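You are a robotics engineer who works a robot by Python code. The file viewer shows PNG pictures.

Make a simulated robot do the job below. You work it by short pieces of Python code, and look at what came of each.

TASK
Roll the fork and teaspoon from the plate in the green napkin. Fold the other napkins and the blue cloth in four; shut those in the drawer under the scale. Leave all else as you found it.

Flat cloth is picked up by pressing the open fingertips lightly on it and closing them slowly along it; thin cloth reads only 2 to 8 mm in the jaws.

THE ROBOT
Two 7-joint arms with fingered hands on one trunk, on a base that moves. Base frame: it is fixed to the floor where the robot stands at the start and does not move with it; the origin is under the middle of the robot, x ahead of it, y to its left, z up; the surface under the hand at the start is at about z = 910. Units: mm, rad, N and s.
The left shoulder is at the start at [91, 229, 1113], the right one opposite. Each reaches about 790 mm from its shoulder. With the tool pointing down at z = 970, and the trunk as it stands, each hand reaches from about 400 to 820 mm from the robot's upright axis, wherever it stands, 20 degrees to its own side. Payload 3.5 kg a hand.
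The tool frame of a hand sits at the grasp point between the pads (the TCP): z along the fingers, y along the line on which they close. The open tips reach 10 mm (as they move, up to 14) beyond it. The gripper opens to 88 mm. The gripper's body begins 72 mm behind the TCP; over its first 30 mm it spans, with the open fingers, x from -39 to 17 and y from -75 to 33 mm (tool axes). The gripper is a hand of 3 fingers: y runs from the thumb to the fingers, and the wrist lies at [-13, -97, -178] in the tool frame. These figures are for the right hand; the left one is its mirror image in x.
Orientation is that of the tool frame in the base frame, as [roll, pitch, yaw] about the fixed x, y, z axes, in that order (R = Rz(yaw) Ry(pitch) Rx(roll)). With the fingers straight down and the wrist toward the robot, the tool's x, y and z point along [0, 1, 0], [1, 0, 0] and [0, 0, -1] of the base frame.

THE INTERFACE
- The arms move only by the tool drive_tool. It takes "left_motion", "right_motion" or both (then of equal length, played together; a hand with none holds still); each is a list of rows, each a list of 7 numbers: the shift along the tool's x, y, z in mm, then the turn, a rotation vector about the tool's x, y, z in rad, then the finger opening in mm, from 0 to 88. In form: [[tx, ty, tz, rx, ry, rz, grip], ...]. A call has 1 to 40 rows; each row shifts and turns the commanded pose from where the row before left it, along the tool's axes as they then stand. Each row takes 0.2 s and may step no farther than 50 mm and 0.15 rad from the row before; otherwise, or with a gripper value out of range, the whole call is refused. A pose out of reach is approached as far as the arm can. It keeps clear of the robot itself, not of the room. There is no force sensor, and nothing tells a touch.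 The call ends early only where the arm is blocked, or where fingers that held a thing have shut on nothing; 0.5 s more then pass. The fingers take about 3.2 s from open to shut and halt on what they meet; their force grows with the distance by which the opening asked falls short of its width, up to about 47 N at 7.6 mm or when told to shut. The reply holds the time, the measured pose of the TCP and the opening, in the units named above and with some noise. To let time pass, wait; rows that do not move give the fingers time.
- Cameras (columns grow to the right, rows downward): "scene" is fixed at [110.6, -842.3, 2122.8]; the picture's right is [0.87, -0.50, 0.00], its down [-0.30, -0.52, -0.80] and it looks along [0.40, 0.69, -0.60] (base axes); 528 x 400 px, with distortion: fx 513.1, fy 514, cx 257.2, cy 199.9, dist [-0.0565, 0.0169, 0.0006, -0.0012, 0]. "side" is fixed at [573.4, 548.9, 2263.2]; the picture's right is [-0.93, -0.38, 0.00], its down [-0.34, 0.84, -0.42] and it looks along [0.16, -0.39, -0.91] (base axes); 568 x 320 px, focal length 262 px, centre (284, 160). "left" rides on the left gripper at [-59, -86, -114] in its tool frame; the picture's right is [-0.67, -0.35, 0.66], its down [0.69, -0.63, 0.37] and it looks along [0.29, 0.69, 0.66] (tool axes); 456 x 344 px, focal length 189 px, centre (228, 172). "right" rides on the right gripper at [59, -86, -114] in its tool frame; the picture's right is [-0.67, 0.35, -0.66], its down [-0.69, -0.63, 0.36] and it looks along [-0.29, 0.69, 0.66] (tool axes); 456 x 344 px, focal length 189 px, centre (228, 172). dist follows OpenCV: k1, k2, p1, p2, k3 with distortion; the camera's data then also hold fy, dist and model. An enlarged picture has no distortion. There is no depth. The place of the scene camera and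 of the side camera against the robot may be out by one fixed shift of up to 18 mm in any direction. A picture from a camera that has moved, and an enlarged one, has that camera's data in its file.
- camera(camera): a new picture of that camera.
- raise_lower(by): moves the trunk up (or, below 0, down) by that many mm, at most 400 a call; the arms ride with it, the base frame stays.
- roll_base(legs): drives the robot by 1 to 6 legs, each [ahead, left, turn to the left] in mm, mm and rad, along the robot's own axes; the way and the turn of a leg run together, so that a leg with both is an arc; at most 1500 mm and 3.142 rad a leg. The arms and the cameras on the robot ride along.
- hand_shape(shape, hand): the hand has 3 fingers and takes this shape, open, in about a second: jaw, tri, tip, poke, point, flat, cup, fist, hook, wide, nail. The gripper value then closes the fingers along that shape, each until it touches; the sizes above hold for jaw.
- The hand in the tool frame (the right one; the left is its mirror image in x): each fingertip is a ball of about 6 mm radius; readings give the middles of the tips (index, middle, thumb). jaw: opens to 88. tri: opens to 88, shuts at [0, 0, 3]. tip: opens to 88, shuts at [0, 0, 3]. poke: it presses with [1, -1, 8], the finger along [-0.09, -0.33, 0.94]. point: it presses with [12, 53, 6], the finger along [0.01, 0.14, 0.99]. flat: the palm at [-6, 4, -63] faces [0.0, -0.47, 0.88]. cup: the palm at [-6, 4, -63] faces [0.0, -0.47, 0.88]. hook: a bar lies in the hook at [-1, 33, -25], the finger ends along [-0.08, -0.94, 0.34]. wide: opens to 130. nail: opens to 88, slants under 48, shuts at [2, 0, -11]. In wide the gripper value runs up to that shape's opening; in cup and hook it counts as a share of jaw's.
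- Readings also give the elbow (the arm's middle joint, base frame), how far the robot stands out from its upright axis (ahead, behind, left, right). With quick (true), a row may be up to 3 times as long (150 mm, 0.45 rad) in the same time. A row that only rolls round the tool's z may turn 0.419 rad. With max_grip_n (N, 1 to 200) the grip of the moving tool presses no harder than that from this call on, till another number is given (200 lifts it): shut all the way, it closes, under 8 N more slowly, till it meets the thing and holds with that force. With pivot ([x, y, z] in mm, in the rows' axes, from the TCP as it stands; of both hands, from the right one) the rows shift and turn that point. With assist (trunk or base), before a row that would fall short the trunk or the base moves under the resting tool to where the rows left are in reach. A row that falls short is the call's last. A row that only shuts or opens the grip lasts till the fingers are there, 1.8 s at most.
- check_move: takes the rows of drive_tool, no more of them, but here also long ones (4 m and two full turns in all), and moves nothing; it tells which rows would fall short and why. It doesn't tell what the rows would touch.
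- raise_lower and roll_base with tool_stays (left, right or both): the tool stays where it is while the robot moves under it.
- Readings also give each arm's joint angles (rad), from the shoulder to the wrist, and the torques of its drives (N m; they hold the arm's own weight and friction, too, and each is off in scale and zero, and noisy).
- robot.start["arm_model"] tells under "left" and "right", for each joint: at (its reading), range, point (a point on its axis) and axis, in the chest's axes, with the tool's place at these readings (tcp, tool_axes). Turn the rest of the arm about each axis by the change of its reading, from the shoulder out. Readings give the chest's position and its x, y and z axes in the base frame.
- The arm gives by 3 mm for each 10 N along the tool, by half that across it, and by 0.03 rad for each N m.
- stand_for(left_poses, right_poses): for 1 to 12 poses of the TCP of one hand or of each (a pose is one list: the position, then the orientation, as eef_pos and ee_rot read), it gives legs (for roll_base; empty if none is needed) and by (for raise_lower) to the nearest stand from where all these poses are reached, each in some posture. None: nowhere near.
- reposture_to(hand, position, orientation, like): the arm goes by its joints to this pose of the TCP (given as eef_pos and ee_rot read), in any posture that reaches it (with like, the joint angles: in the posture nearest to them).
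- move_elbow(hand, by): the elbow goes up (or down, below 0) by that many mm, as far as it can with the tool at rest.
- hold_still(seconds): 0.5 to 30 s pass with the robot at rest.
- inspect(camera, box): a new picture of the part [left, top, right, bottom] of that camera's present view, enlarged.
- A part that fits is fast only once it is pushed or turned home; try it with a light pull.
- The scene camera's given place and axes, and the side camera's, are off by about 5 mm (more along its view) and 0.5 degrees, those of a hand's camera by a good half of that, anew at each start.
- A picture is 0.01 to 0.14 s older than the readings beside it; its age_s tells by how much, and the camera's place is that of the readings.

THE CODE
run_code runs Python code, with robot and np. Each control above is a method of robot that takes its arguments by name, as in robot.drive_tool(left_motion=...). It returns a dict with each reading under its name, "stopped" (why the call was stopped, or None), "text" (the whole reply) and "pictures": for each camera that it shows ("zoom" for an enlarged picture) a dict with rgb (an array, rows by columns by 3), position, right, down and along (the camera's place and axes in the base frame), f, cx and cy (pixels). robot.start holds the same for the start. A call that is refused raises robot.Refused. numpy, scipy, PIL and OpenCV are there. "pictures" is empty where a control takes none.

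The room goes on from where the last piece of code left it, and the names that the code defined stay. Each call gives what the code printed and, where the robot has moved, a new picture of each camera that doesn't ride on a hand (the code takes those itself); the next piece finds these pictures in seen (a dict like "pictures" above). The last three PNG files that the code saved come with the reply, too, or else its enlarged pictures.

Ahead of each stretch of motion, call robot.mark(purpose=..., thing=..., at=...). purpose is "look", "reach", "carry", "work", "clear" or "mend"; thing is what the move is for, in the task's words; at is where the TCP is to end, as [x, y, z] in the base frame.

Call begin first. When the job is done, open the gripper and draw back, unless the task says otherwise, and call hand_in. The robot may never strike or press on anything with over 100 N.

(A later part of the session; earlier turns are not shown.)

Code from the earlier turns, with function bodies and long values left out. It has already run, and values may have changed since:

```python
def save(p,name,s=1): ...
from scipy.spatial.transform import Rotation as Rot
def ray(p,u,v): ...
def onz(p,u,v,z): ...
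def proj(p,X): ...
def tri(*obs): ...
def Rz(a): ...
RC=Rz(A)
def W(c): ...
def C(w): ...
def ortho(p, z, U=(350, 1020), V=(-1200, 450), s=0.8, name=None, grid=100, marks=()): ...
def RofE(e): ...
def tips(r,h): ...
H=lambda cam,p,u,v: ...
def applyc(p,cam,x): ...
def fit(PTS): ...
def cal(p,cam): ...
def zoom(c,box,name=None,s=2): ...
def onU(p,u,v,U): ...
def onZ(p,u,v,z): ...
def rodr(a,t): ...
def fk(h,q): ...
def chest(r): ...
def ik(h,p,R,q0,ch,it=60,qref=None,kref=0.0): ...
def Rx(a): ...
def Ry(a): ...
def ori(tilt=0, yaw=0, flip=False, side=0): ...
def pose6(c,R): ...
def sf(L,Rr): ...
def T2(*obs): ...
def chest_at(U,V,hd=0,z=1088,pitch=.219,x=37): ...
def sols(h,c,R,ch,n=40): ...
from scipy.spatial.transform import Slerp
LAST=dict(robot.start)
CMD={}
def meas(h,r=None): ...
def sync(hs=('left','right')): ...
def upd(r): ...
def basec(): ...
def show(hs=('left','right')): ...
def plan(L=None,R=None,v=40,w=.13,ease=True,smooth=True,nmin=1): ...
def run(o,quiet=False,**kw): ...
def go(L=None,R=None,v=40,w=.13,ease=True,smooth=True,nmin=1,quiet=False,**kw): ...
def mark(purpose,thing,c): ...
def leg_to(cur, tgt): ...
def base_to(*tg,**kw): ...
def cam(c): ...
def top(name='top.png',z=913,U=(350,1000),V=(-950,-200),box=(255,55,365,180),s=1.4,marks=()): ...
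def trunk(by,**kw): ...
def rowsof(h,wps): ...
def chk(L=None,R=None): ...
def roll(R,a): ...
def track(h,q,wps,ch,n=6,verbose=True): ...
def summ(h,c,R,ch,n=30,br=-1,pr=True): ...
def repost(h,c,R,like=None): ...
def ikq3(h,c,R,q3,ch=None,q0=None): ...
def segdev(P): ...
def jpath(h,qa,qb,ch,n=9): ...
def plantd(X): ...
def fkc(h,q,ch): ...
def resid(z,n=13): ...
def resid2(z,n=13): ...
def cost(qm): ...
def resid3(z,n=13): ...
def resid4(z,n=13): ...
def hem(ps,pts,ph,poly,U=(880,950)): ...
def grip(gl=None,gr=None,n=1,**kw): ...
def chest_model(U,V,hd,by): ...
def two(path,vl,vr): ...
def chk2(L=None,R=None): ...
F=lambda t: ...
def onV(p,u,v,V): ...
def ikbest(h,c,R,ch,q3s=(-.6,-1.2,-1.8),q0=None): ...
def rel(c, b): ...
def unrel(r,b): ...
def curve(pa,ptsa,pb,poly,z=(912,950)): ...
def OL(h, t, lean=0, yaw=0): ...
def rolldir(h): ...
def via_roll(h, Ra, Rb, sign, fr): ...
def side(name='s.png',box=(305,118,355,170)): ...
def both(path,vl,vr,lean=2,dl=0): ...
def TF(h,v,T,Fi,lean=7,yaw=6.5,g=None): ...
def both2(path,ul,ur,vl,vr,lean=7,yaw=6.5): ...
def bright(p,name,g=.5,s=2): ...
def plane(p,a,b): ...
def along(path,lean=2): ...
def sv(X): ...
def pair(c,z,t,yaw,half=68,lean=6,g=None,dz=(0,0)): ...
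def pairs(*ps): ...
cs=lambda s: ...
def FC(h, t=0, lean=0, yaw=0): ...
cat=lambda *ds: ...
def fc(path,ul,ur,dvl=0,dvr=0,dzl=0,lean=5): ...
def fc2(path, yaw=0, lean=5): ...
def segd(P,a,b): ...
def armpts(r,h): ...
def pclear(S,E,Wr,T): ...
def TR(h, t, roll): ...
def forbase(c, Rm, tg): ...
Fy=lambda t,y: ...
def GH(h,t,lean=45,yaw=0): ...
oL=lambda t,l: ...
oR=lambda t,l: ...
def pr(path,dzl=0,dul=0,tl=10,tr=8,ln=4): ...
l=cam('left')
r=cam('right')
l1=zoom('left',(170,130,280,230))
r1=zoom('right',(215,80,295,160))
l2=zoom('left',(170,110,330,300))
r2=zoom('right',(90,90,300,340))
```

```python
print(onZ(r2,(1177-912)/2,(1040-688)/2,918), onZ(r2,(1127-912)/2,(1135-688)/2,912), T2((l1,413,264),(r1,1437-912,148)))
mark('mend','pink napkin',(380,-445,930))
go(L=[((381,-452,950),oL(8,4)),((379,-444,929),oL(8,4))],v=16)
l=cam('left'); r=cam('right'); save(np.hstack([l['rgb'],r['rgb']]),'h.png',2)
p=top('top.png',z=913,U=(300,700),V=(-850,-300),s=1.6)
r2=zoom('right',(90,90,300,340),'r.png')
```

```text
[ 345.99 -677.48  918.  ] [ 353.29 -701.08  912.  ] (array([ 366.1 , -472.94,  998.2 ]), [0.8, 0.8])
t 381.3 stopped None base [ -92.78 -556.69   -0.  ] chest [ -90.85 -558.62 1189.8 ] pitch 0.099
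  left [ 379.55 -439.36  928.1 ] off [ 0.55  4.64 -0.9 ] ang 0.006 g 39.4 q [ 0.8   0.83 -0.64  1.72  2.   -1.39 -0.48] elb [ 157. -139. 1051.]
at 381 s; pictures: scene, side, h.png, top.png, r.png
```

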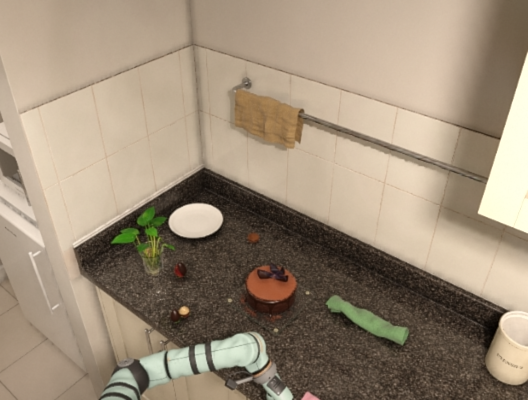

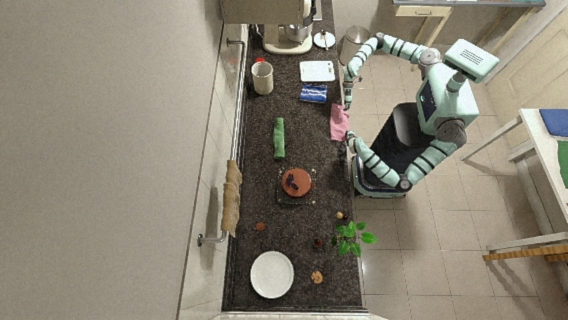

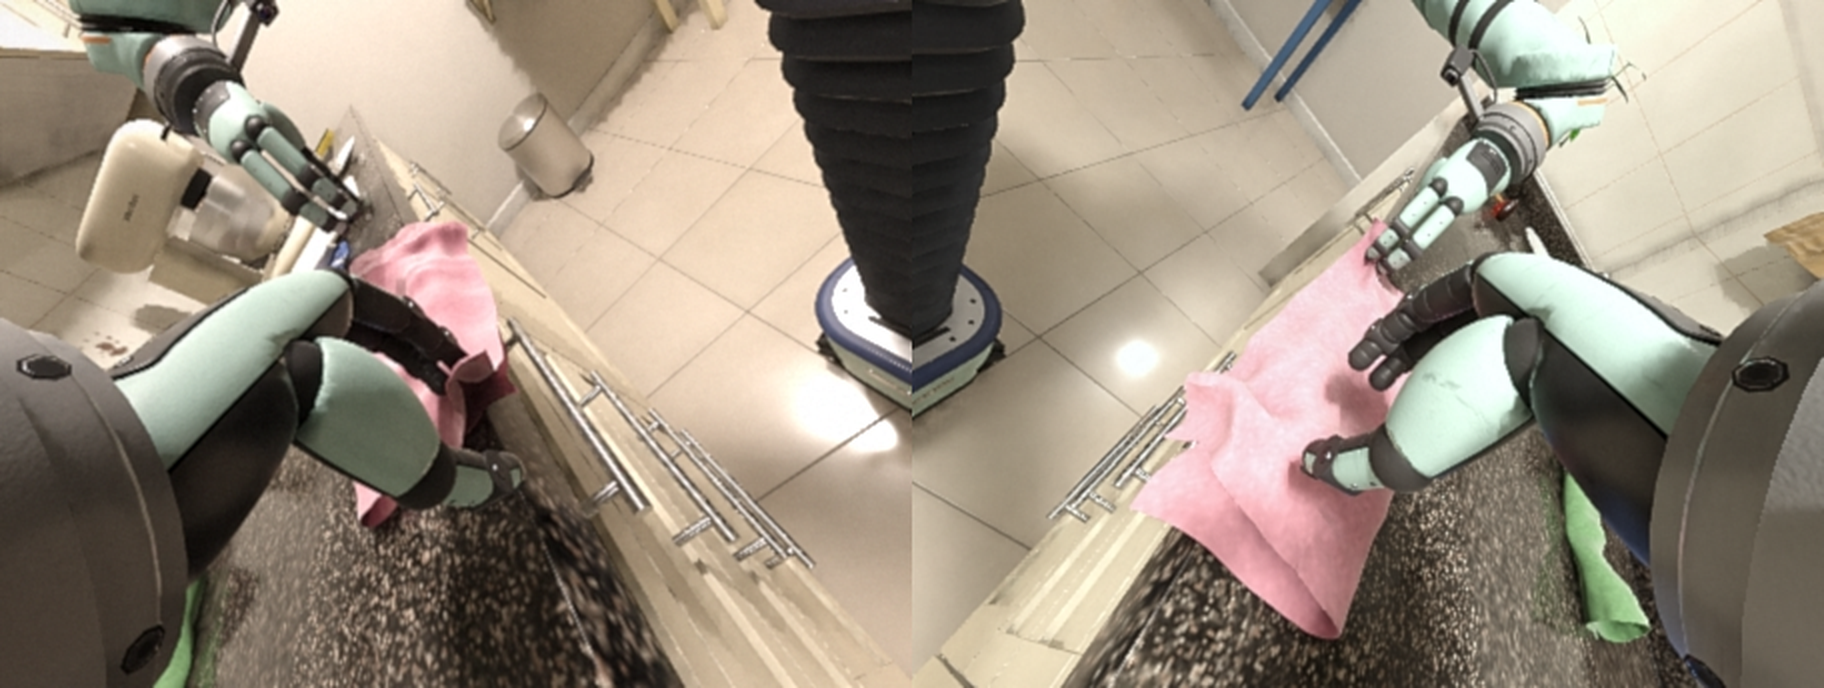

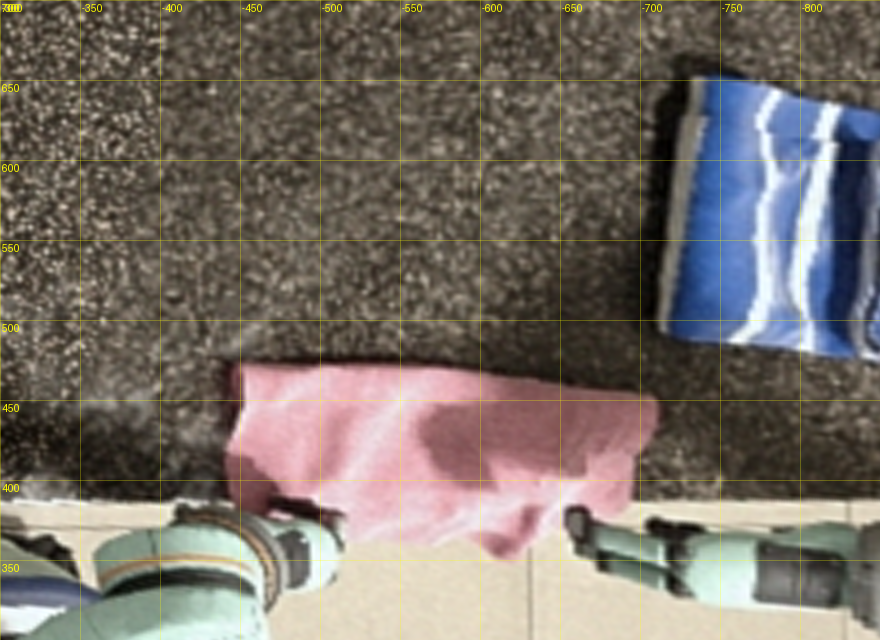

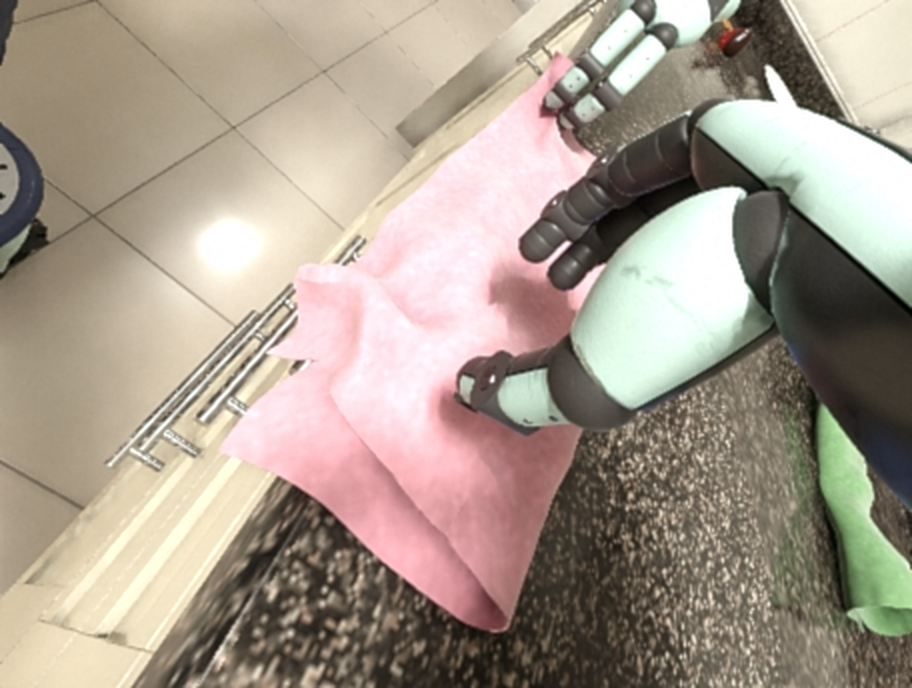

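```python
l2=zoom('left',(170,95,270,185),'l.png')
Rr=oR(15,4)
def tcp_for_tip(h,Rm,tipc,k=2):
    tp=np.array(LAST[h+'_fingertips'][k]); return np.array(tipc)-C(Rm@tp)
print(C(np.array([1.,0,0])),C(np.zeros(3)))
a0=tcp_for_tip('right',Rr,(397,-660,935)); a1=tcp_for_tip('right',Rr,(397,-660,919)); a2=tcp_for_tip('right',Rr,(407,-682,919))
print(a0,a1,a2)
print(chk2(R=[(a0,Rr),(a1,Rr),(a2,Rr)]))
print(onZ(r2,333/2,392/2,917),onZ(r2,420/2,500/2,917),onZ(r2,290/2,480/2,913),onZ(r2,268/2,353/2,917),onZ(r2,222/2,452/2,912))
```

```text
[ 0.93 -0.36  0.  ] [0. 0. 0.]
[ 395.93 -636.77  943.74] [ 395.93 -636.77  927.74] [ 405.93 -658.77  927.74]
True
[ 369.08 -674.05  917.  ] [ 412.39 -683.52  917.  ] [ 374.63 -697.93  913.  ] [ 346.99 -676.75  917.  ] [ 355.53 -701.12  912.  ]
at 381 s; pictures: scene, side, l.png
```

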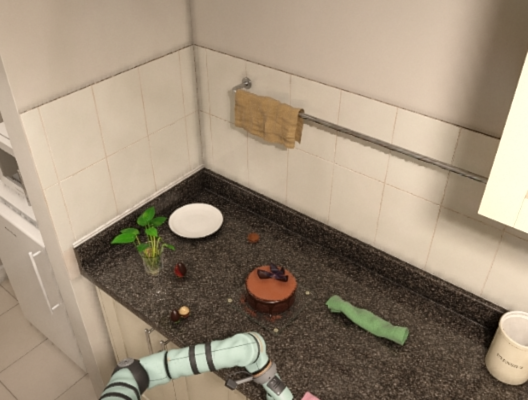

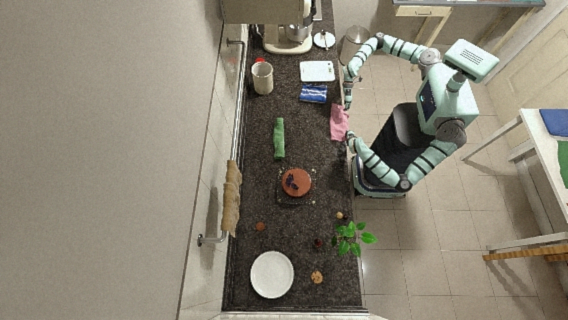

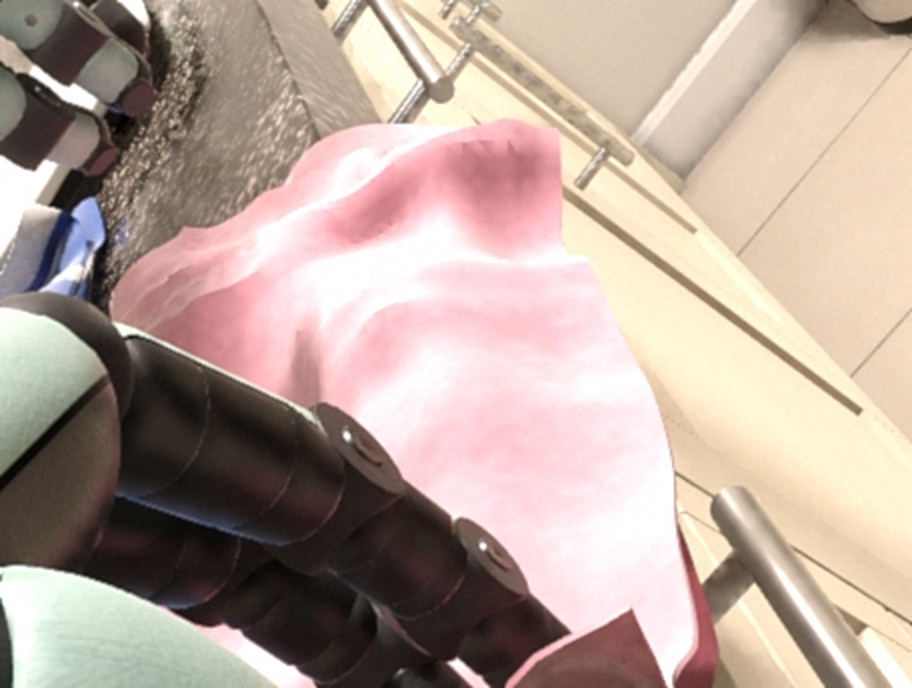

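```python
a2=tcp_for_tip('right',Rr,(405,-680,919))
mark('mend','pink napkin',a2)
go(R=[(a0,Rr),(a1,Rr)],v=16,quiet=True)
go(R=[(a2,Rr)],v=6)
print(C(tips(LAST,'right')))
l=cam('left'); r=cam('right'); save(np.hstack([l['rgb'],r['rgb']]),'h.png',2)
p=top('top.png',z=913,U=(300,700),V=(-850,-300),s=1.6)
```

```text
t 384.0 stopped None base [ -92.78 -556.69   -0.  ] chest [ -91.07 -558.64 1189.8 ] pitch 0.099
  right [ 403.05 -662.77  926.9 ] off [-0.88 -6.   -0.84] ang 0.014 g 36.5 q [ 1.02  0.94 -1.    1.59  2.27 -1.03 -0.8 ] elb [ 183. -985. 1106.]
[[ 398.52 -638.7   929.59]
 [ 412.41 -638.83  930.19]
 [ 403.93 -685.75  919.07]]
at 385 s; pictures: scene, side, h.png, top.png
```

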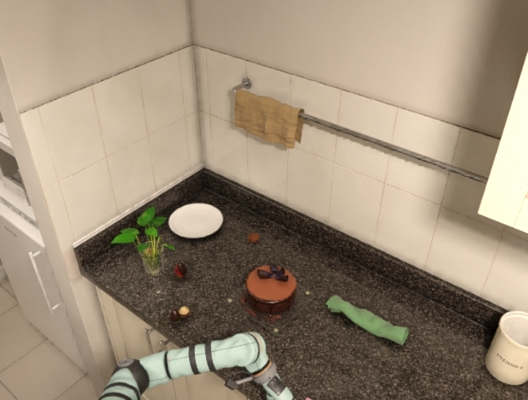

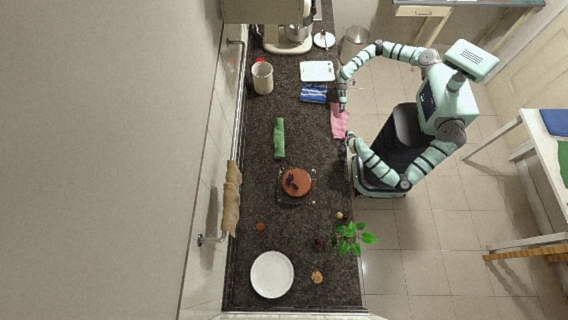

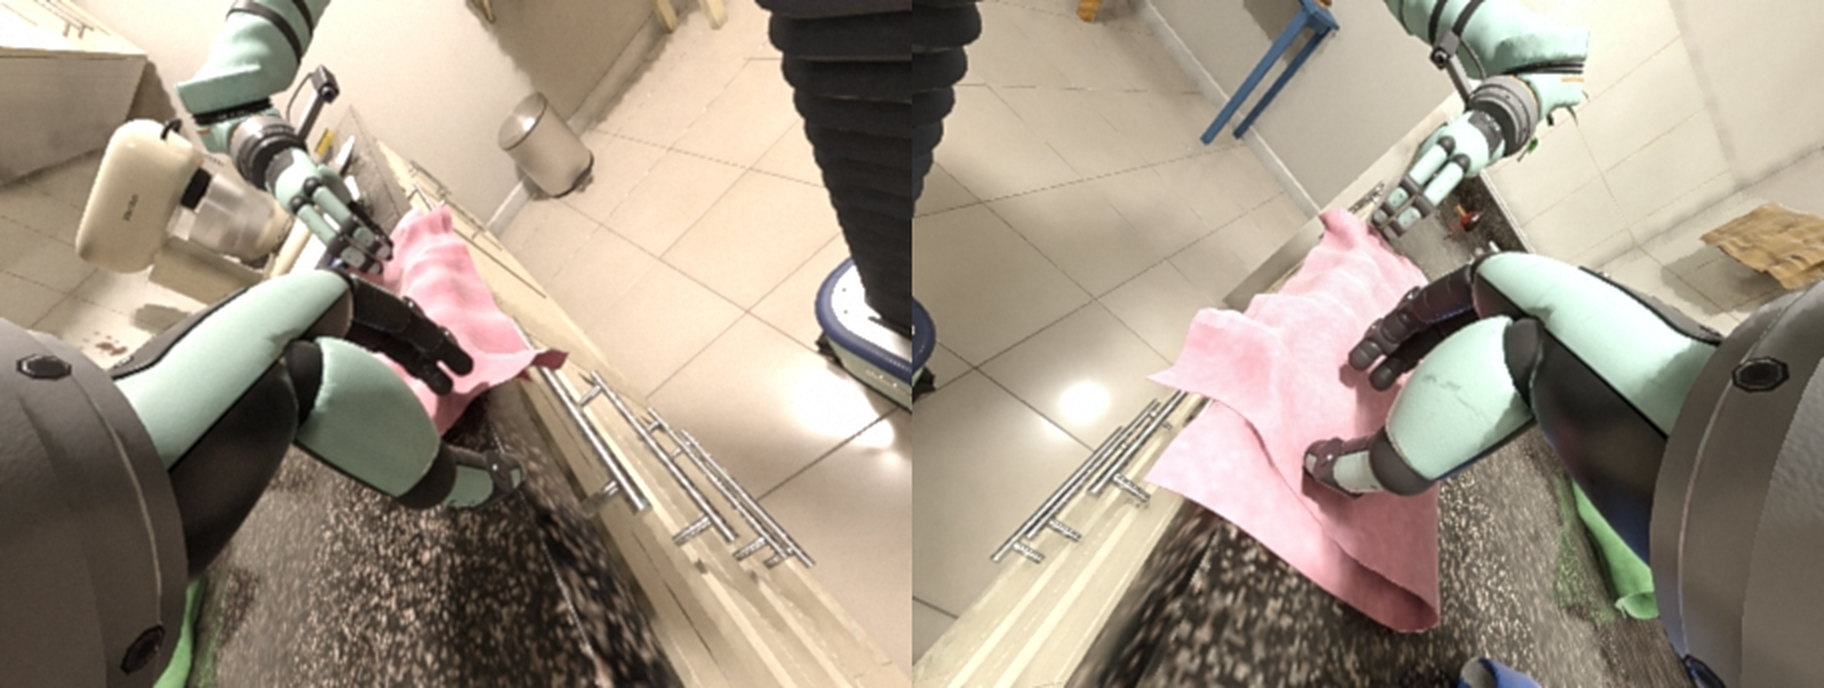

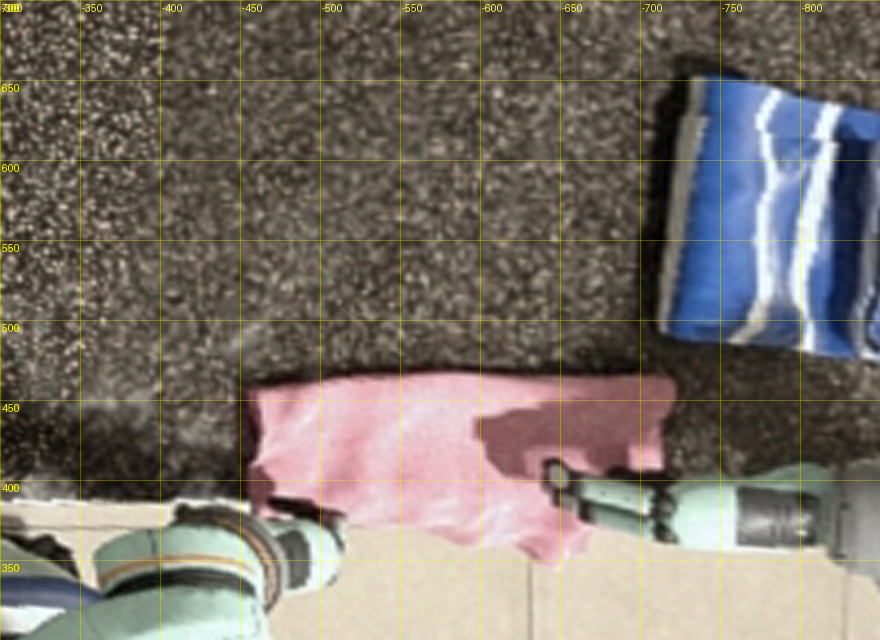

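```python
l1=zoom('left',(200,140,300,230)); r1=zoom('right',(180,85,280,165)); 
l2=zoom('left',(170,90,300,200)); r2=zoom('right',(100,140,280,330))
save(np.vstack([np.hstack([l1['rgb'],r1['rgb']]),np.hstack([l2['rgb'],r2['rgb']])]),'h.png',2)
```

```text
at 385 s; pictures: h.png
```

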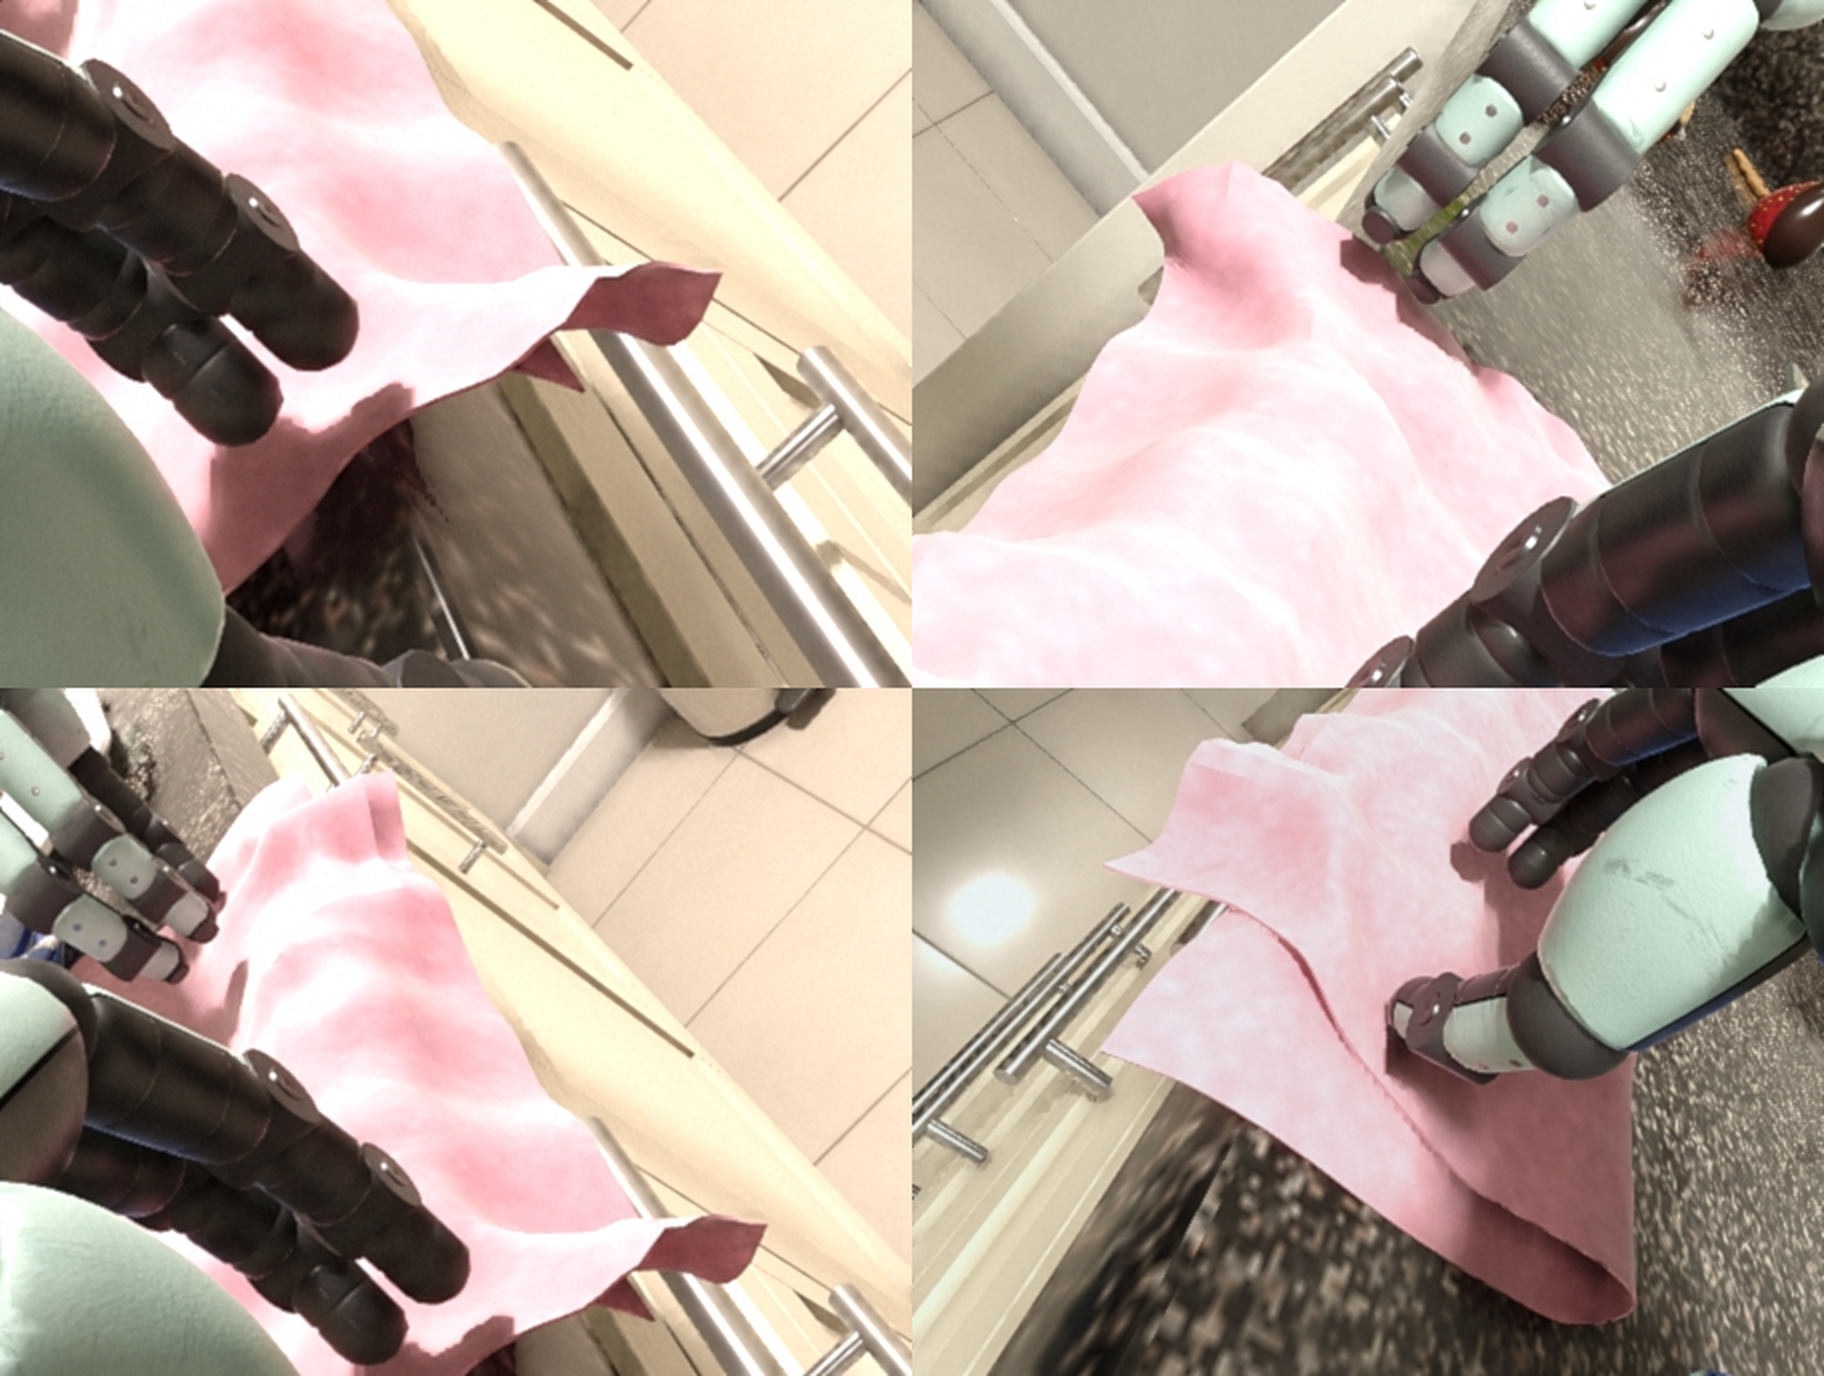

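```python
print('TL',T2((l1,722,273),(r1,1133-912,197)))
for z in (914,908,902): print('LL',onZ(l1,583/2,391/2,z))
for z in (914,920,926,932): print('TR',onZ(r2,(1103-912)/2,(866-688)/2,z))
print('LR',onZ(r2,(1102-912)/2,(1051-688)/2,912), 'fold R',onZ(r2,(1636-912)/2,(1300-688)/2,917))
print('edge',onZ(l1,410/2,420/2,911),onZ(l1,465/2,650/2,911),onZ(r2,(1235-912)/2,(1135-688)/2,911))
print('left edge',onZ(l1,410/2,412/2,916),onZ(l1,228/2,590/2,918))
```

```text
TL (array([ 342.35, -463.  ,  886.37]), [0.6, 0.6])
LL [ 356.23 -440.19  914.  ]
LL [ 358.54 -445.65  908.  ]
LL [ 360.85 -451.1   902.  ]
TR [ 342.99 -702.44  914.  ]
TR [ 342.85 -706.79  920.  ]
TR [ 342.7  -711.13  926.  ]
TR [ 342.56 -715.47  932.  ]
LR [ 360.24 -722.72  912.  ] fold R [ 479.49 -703.55  917.  ]
edge [ 378.4  -459.14  911.  ] [ 384.24 -428.64  911.  ] [ 383.45 -720.93  911.  ]
left edge [ 375.1  -454.81  916.  ] [ 407.99 -454.11  918.  ]
at 385 s; pictures: none, as the robot has not moved
```

```python
PD=TR('left',80,0)
def sl(Ra,Rb,f): return Slerp([0,1],Rot.from_matrix([Ra,Rb]))([f]).as_matrix()[0]
R0=CMD['left'][1]
A=dict(L=[((368,-425,950),sl(R0,PD,.15),56),((350,-405,935),sl(R0,PD,.6),56),((362,-418,908),PD,56)],
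       R=[((406,-650,960),oR(10,4),36),((430,-570,975),oR(3,4),36),((440,-500,955),oR(0,4),36)])
B=dict(L=[((371,-470,908),PD)],R=[((440,-466,921),oR(0,4))])
def arc2(v0,v1,ul,ur,zl0,zr0,H=62,z1=934,roll1=100,t1=12):
    L=[];R=[]
    for f,hh,ro in ((.08,.3,.12),(.25,.72,.42),(.5,1,.75),(.75,.85,.92),(.92,.45,1),(1,0,1)):
        v=v0+(v1-v0)*f
        L.append(((ul,v,zl0+(z1-zl0)*f+H*hh),TR('left',80,roll1*ro)))
        R.append(((ur,v,zr0+(z1-zr0)*f+H*hh),oR(t1*ro,4)))
    return dict(L=L,R=R)
Cc=arc2(-470,-697,372,440,914,921)
print(chk2(**A),chk2(**cat(A,B)),chk2(**cat(A,B,Cc)))
```

```text
True True True
at 385 s; pictures: scene, side
```

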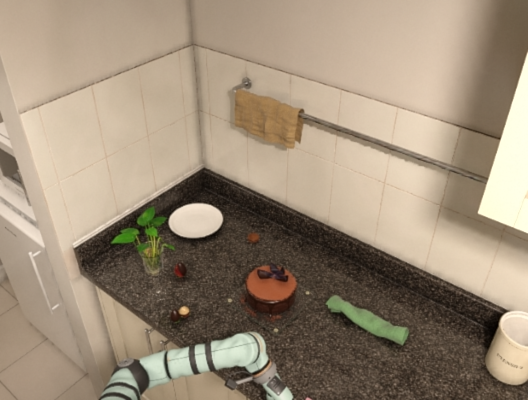

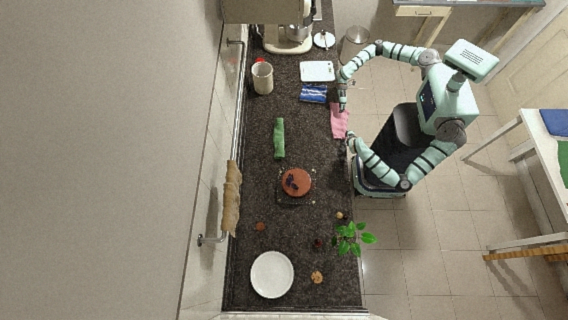

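```python
mark('reach','pink napkin',(371,-470,908))
go(R=[((404,-656,940),Rr)],v=14,quiet=True) if False else None
A['R']=[((404,-655,950),oR(12,4),36),((430,-570,975),oR(3,4),36),((440,-500,955),oR(0,4),36)]
go(**A,v=36,w=.14)
l=cam('left'); r=cam('right'); save(np.hstack([l['rgb'],r['rgb']]),'h.png',2)
p=top('top.png',z=913,U=(300,700),V=(-850,-300),s=1.6)
```

```text
Traceback (most recent call last):
  File "code16", line 64, in go
    return run(plan(L,R,v,w,ease,smooth,nmin),quiet,**kw)
  File "code16", line 61, in run
    if not quiet: show(list(o))
                  ~~~~^^^^^^^^^
  File "code16", line 15, in show
    print('t',LAST['time_s'],'stopped',LAST['stopped'],'base',np.round(basec(),3),'chest',C(LAST['chest position']),'pitch %.3f'%np.arcsin(-LAST['chest axes'][0][2]))
                                                                       ~~~~~^^
  File "code16", line 13, in basec
    x,y,t=LAST['robot x, y, heading']; c=C([x,y,0]); return c[0],c[1],t-A
                                                                      ~^~
TypeError: unsupported operand type(s) for -: 'float' and 'dict'
at 388 s; pictures: scene, side
```

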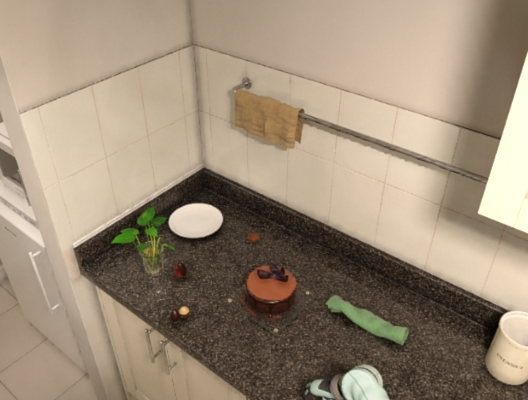

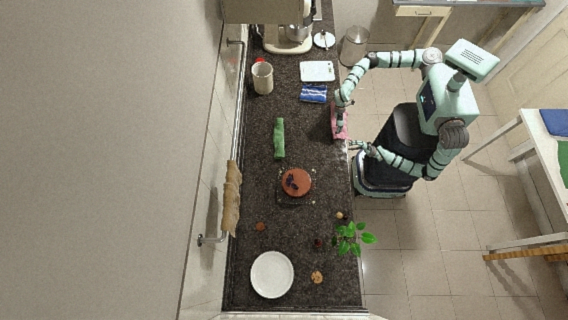

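```python
A=float(np.arctan2(RC[1,0],RC[0,0])); print(A)
import types
used=set()
for k,f in list(globals().items()):
    if isinstance(f,types.FunctionType):
        used|=set(f.__code__.co_names)
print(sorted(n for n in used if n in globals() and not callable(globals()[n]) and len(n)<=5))
show()
l=cam('left'); r=cam('right'); save(np.hstack([l['rgb'],r['rgb']]),'h.png',2)
l1=zoom('left',(150,100,330,280)); r1=zoom('right',(130,110,330,300)); save(np.hstack([l1['rgb'],r1['rgb']]),'h2.png',2)
```

```text
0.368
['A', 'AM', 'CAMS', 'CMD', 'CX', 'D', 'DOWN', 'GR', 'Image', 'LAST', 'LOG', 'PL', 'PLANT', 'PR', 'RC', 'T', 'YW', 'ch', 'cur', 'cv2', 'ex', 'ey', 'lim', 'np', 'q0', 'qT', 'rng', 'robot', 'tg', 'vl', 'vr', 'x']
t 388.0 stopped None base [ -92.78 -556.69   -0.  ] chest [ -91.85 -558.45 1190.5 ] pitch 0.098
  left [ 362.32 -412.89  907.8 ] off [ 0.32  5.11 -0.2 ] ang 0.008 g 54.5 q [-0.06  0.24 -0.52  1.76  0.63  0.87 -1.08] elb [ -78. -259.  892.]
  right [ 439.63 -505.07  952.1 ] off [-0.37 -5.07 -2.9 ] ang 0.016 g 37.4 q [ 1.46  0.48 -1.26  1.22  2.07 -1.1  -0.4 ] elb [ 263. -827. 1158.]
at 388 s; pictures: h.png, h2.png
```

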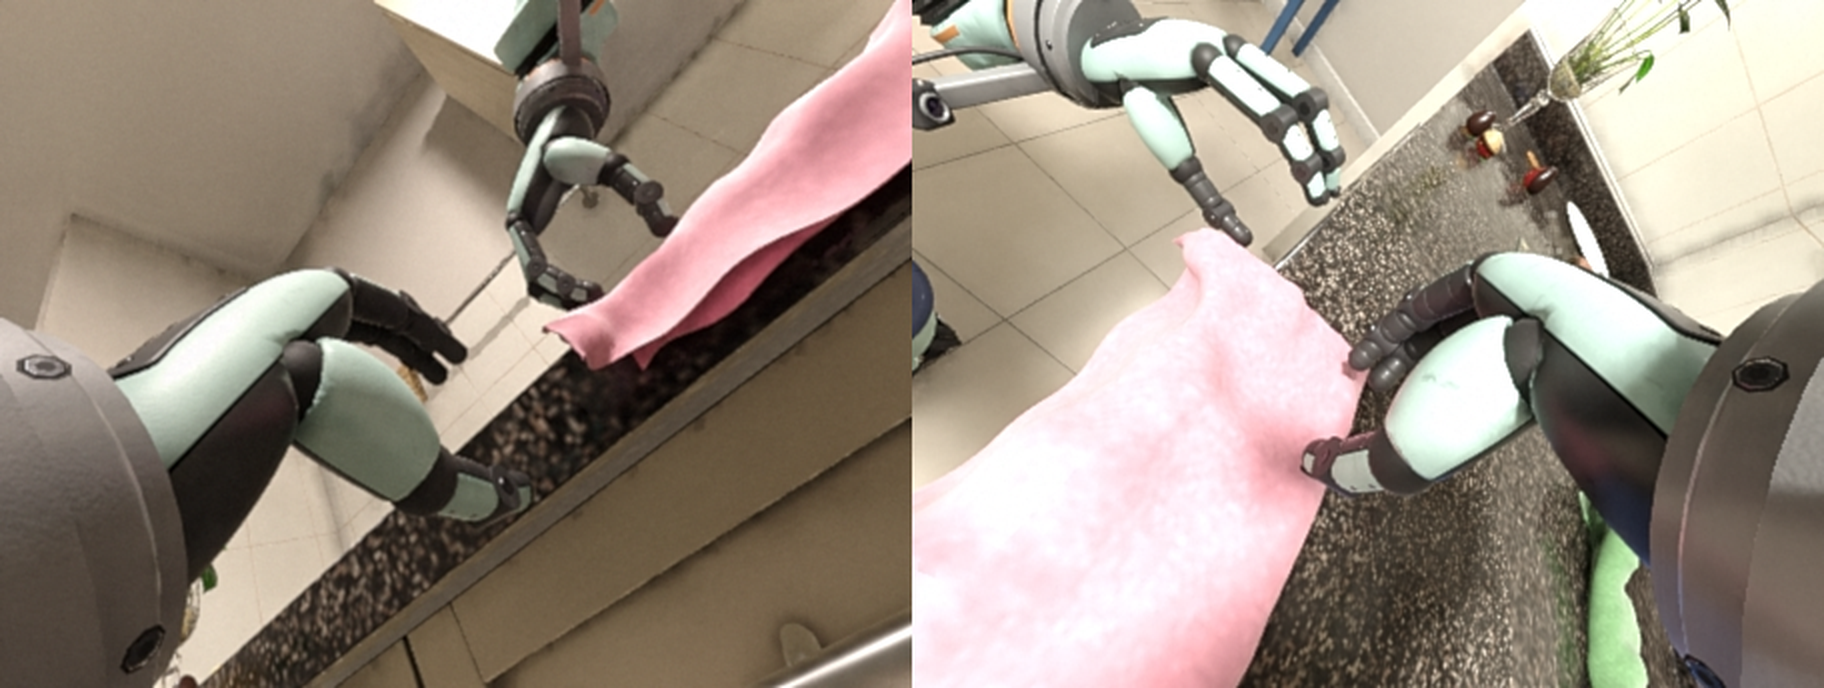

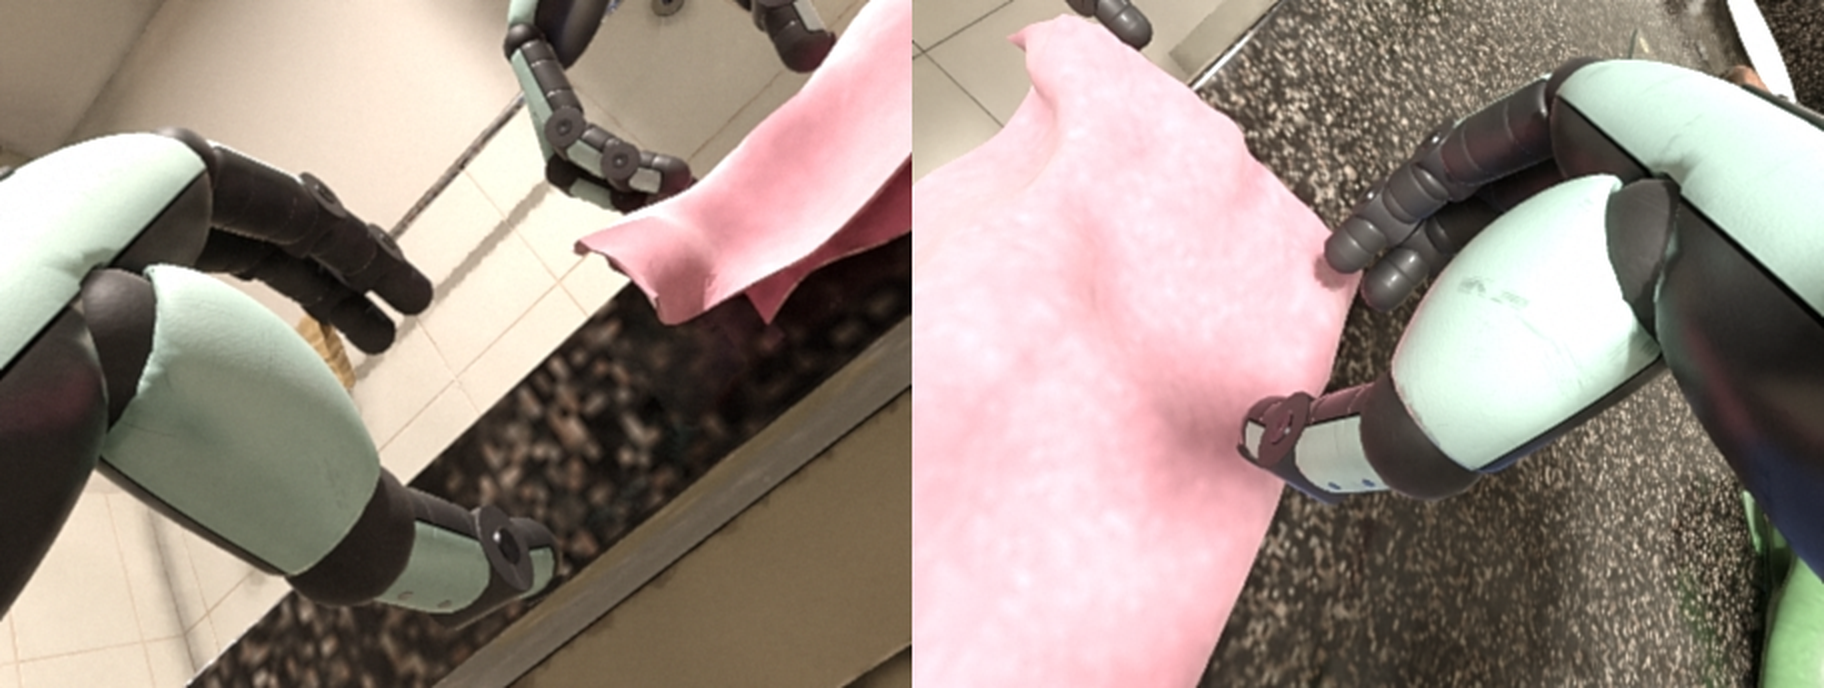

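```python
sync()
print('tip',T2((l1,577,247),(r1,1010-912,40)), 'low vertex', T2((l1,663,323),(r1,1063-912,16)))
for U_ in (358,362,366,370,375): print('LL',onU(l1,768/2,323/2,U_),'hem',onU(l1,808/2,272/2,U_),onU(l1,910/2,232/2,U_))
print('edge',onZ(l1,410/2,484/2,911),onZ(l1,628/2,285/2,911), onZ(r1,(1197-912)/2,85/2,911))
print('left edge', onZ(r1,(1197-912)/2,88/2,918),onZ(r1,(1325-912)/2,225/2,920),onZ(r1,(1350-912)/2,300/2,920),onZ(r1,(1280-912)/2,490/2,920))
p=top('top.png',z=913,U=(300,700),V=(-850,-300),s=1.6)
```

```text
tip (array([ 340.84, -462.01,  895.43]), [6.3, 6.3]) low vertex (array([ 347.95, -453.58,  889.13]), [6.8, 6.8])
LL [ 358.   -469.66  876.39] hem [ 358.   -479.34  878.48] [ 358.   -492.83  873.42]
LL [ 362.   -469.66  877.51] hem [ 362.   -479.66  879.66] [ 362.   -493.59  874.44]
LL [ 366.   -469.66  878.63] hem [ 366.   -479.97  880.85] [ 366.   -494.34  875.46]
LL [ 370.   -469.66  879.75] hem [ 370.   -480.29  882.04] [ 370.   -495.09  876.49]
LL [ 375.   -469.67  881.15] hem [ 375.   -480.68  883.52] [ 375.   -496.03  877.77]
edge [ 388.9  -380.81  911.  ] [ 388.72 -454.58  911.  ] [ 383.74 -444.81  911.  ]
left edge [ 384.   -452.34  918.  ] [ 437.54 -453.27  920.  ] [ 457.08 -466.38  920.  ] [ 464.17 -524.14  920.  ]
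at 388 s; pictures: top.png
```

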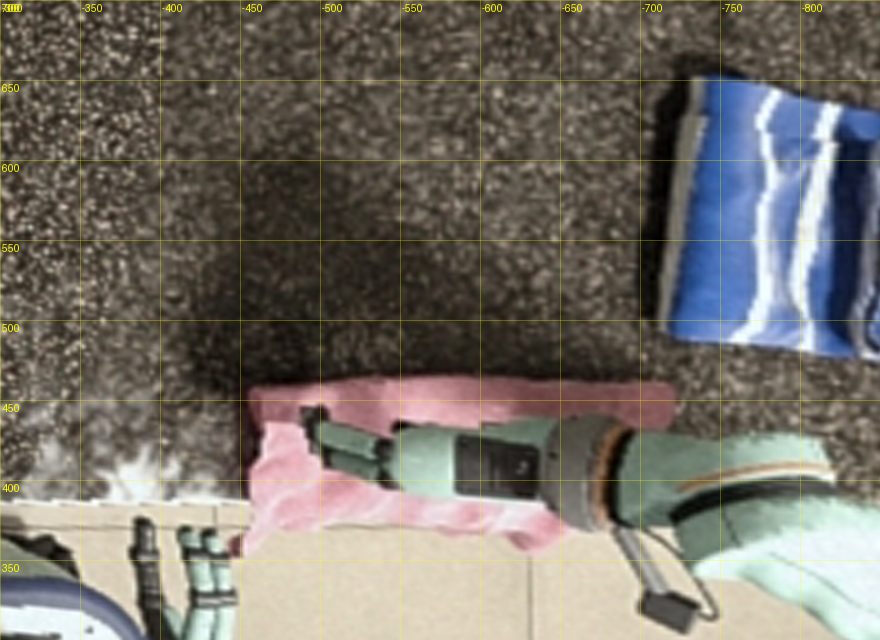

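```python
P95=TR('left',95,0); P88=TR('left',88,0)
a1=dict(L=[((368,-432,898),P95,56),((369,-478,897),P95,56)],R=[((441,-484,945),oR(0,4),36),((441,-473,935),oR(0,4),36)])
a2=dict(L=[((366,-478,906),P95),((366,-478,913),P95),((371,-478,915),P88)])
Cc=arc2(-478,-692,371,441,915,921)
print(chk2(**a1),chk2(**cat(a1,dict(L=a2['L'],R=[((441,-473,921),oR(0,4))]*3),Cc)))
go(**a1,v=20)
print(C(tips(LAST,'left')))
l1=zoom('left',(150,100,330,280)); r1=zoom('right',(130,80,330,300)); save(np.hstack([l1['rgb'],r1['rgb']]),'h2.png',2)
```

```text
True True
t 389.5 stopped None base [ -92.78 -556.69   -0.  ] chest [ -91.1  -558.73 1189.6 ] pitch 0.099
  left [ 369.31 -478.71  896.7 ] off [ 0.31 -0.71 -0.3 ] ang 0.005 g 54.5 q [ 0.14  0.11 -0.64  1.35  0.24  1.37 -1.09] elb [ -17. -304.  887.]
  right [ 441.58 -473.89  934.8 ] off [ 0.58 -0.89 -0.2 ] ang 0.004 g 37.4 q [ 1.45  0.37 -1.25  1.11  2.04 -1.08 -0.43] elb [ 263. -796. 1145.]
[[ 369.56 -484.35  930.94]
 [ 370.97 -468.55  930.32]
 [ 375.66 -478.99  862.53]]
at 389 s; pictures: scene, side, h2.png
```

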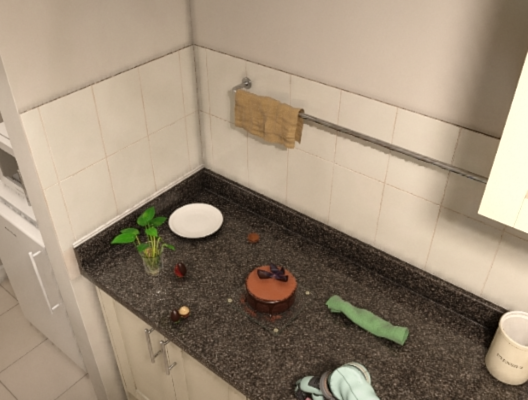

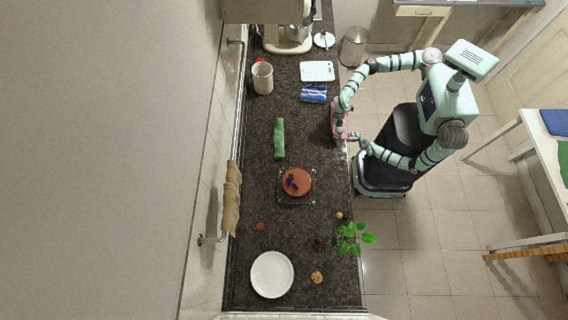

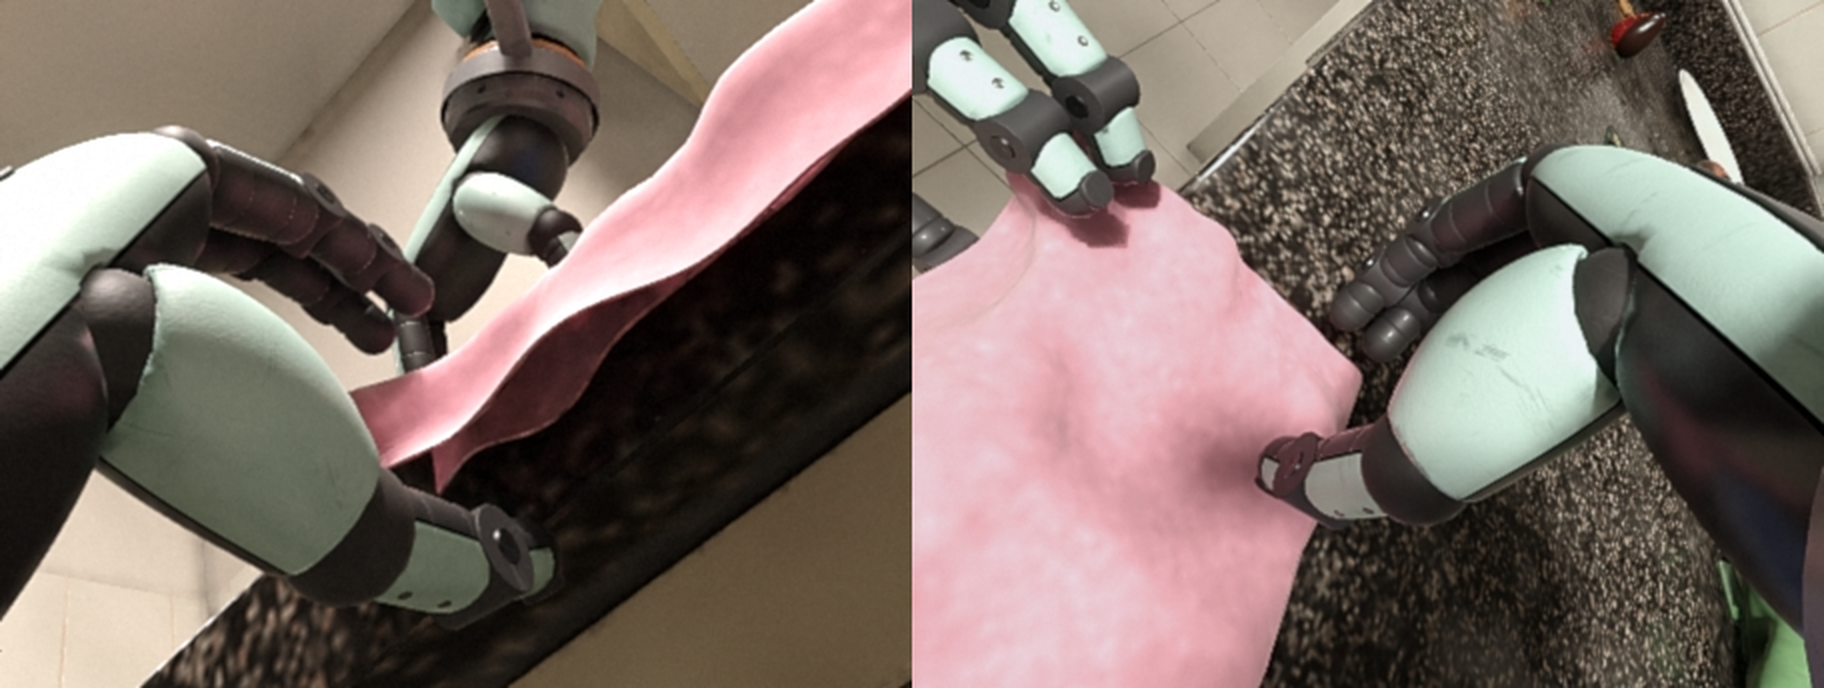

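```python
go(L=[((366,-478,905),P95,0),((366,-478,912),P95,0),((371,-478,915),P88,0)],nmin=10,max_grip_n=8,quiet=True)
if LAST['left_grip_width']>6: grip(0,None,1)
show(['left']); print(C(tips(LAST,'left')))
l1=zoom('left',(150,100,330,280)); r1=zoom('right',(130,80,330,300)); save(np.hstack([l1['rgb'],r1['rgb']]),'h2.png',2)
```

```text
t 391.9 stopped None base [ -92.78 -556.69   -0.  ] chest [ -91.66 -558.52 1189.6 ] pitch 0.098
  left [ 370.93 -478.69  915.  ] off [-0.07 -0.69  0.  ] ang 0.003 g 0.0 q [ 0.06  0.11 -0.61  1.56  0.42  1.09 -1.11] elb [ -40. -302.  885.]
[[ 375.01 -483.89  917.66]
 [ 374.96 -468.5   915.43]
 [ 375.37 -478.32  905.13]]
at 392 s; pictures: scene, side, h2.png
```

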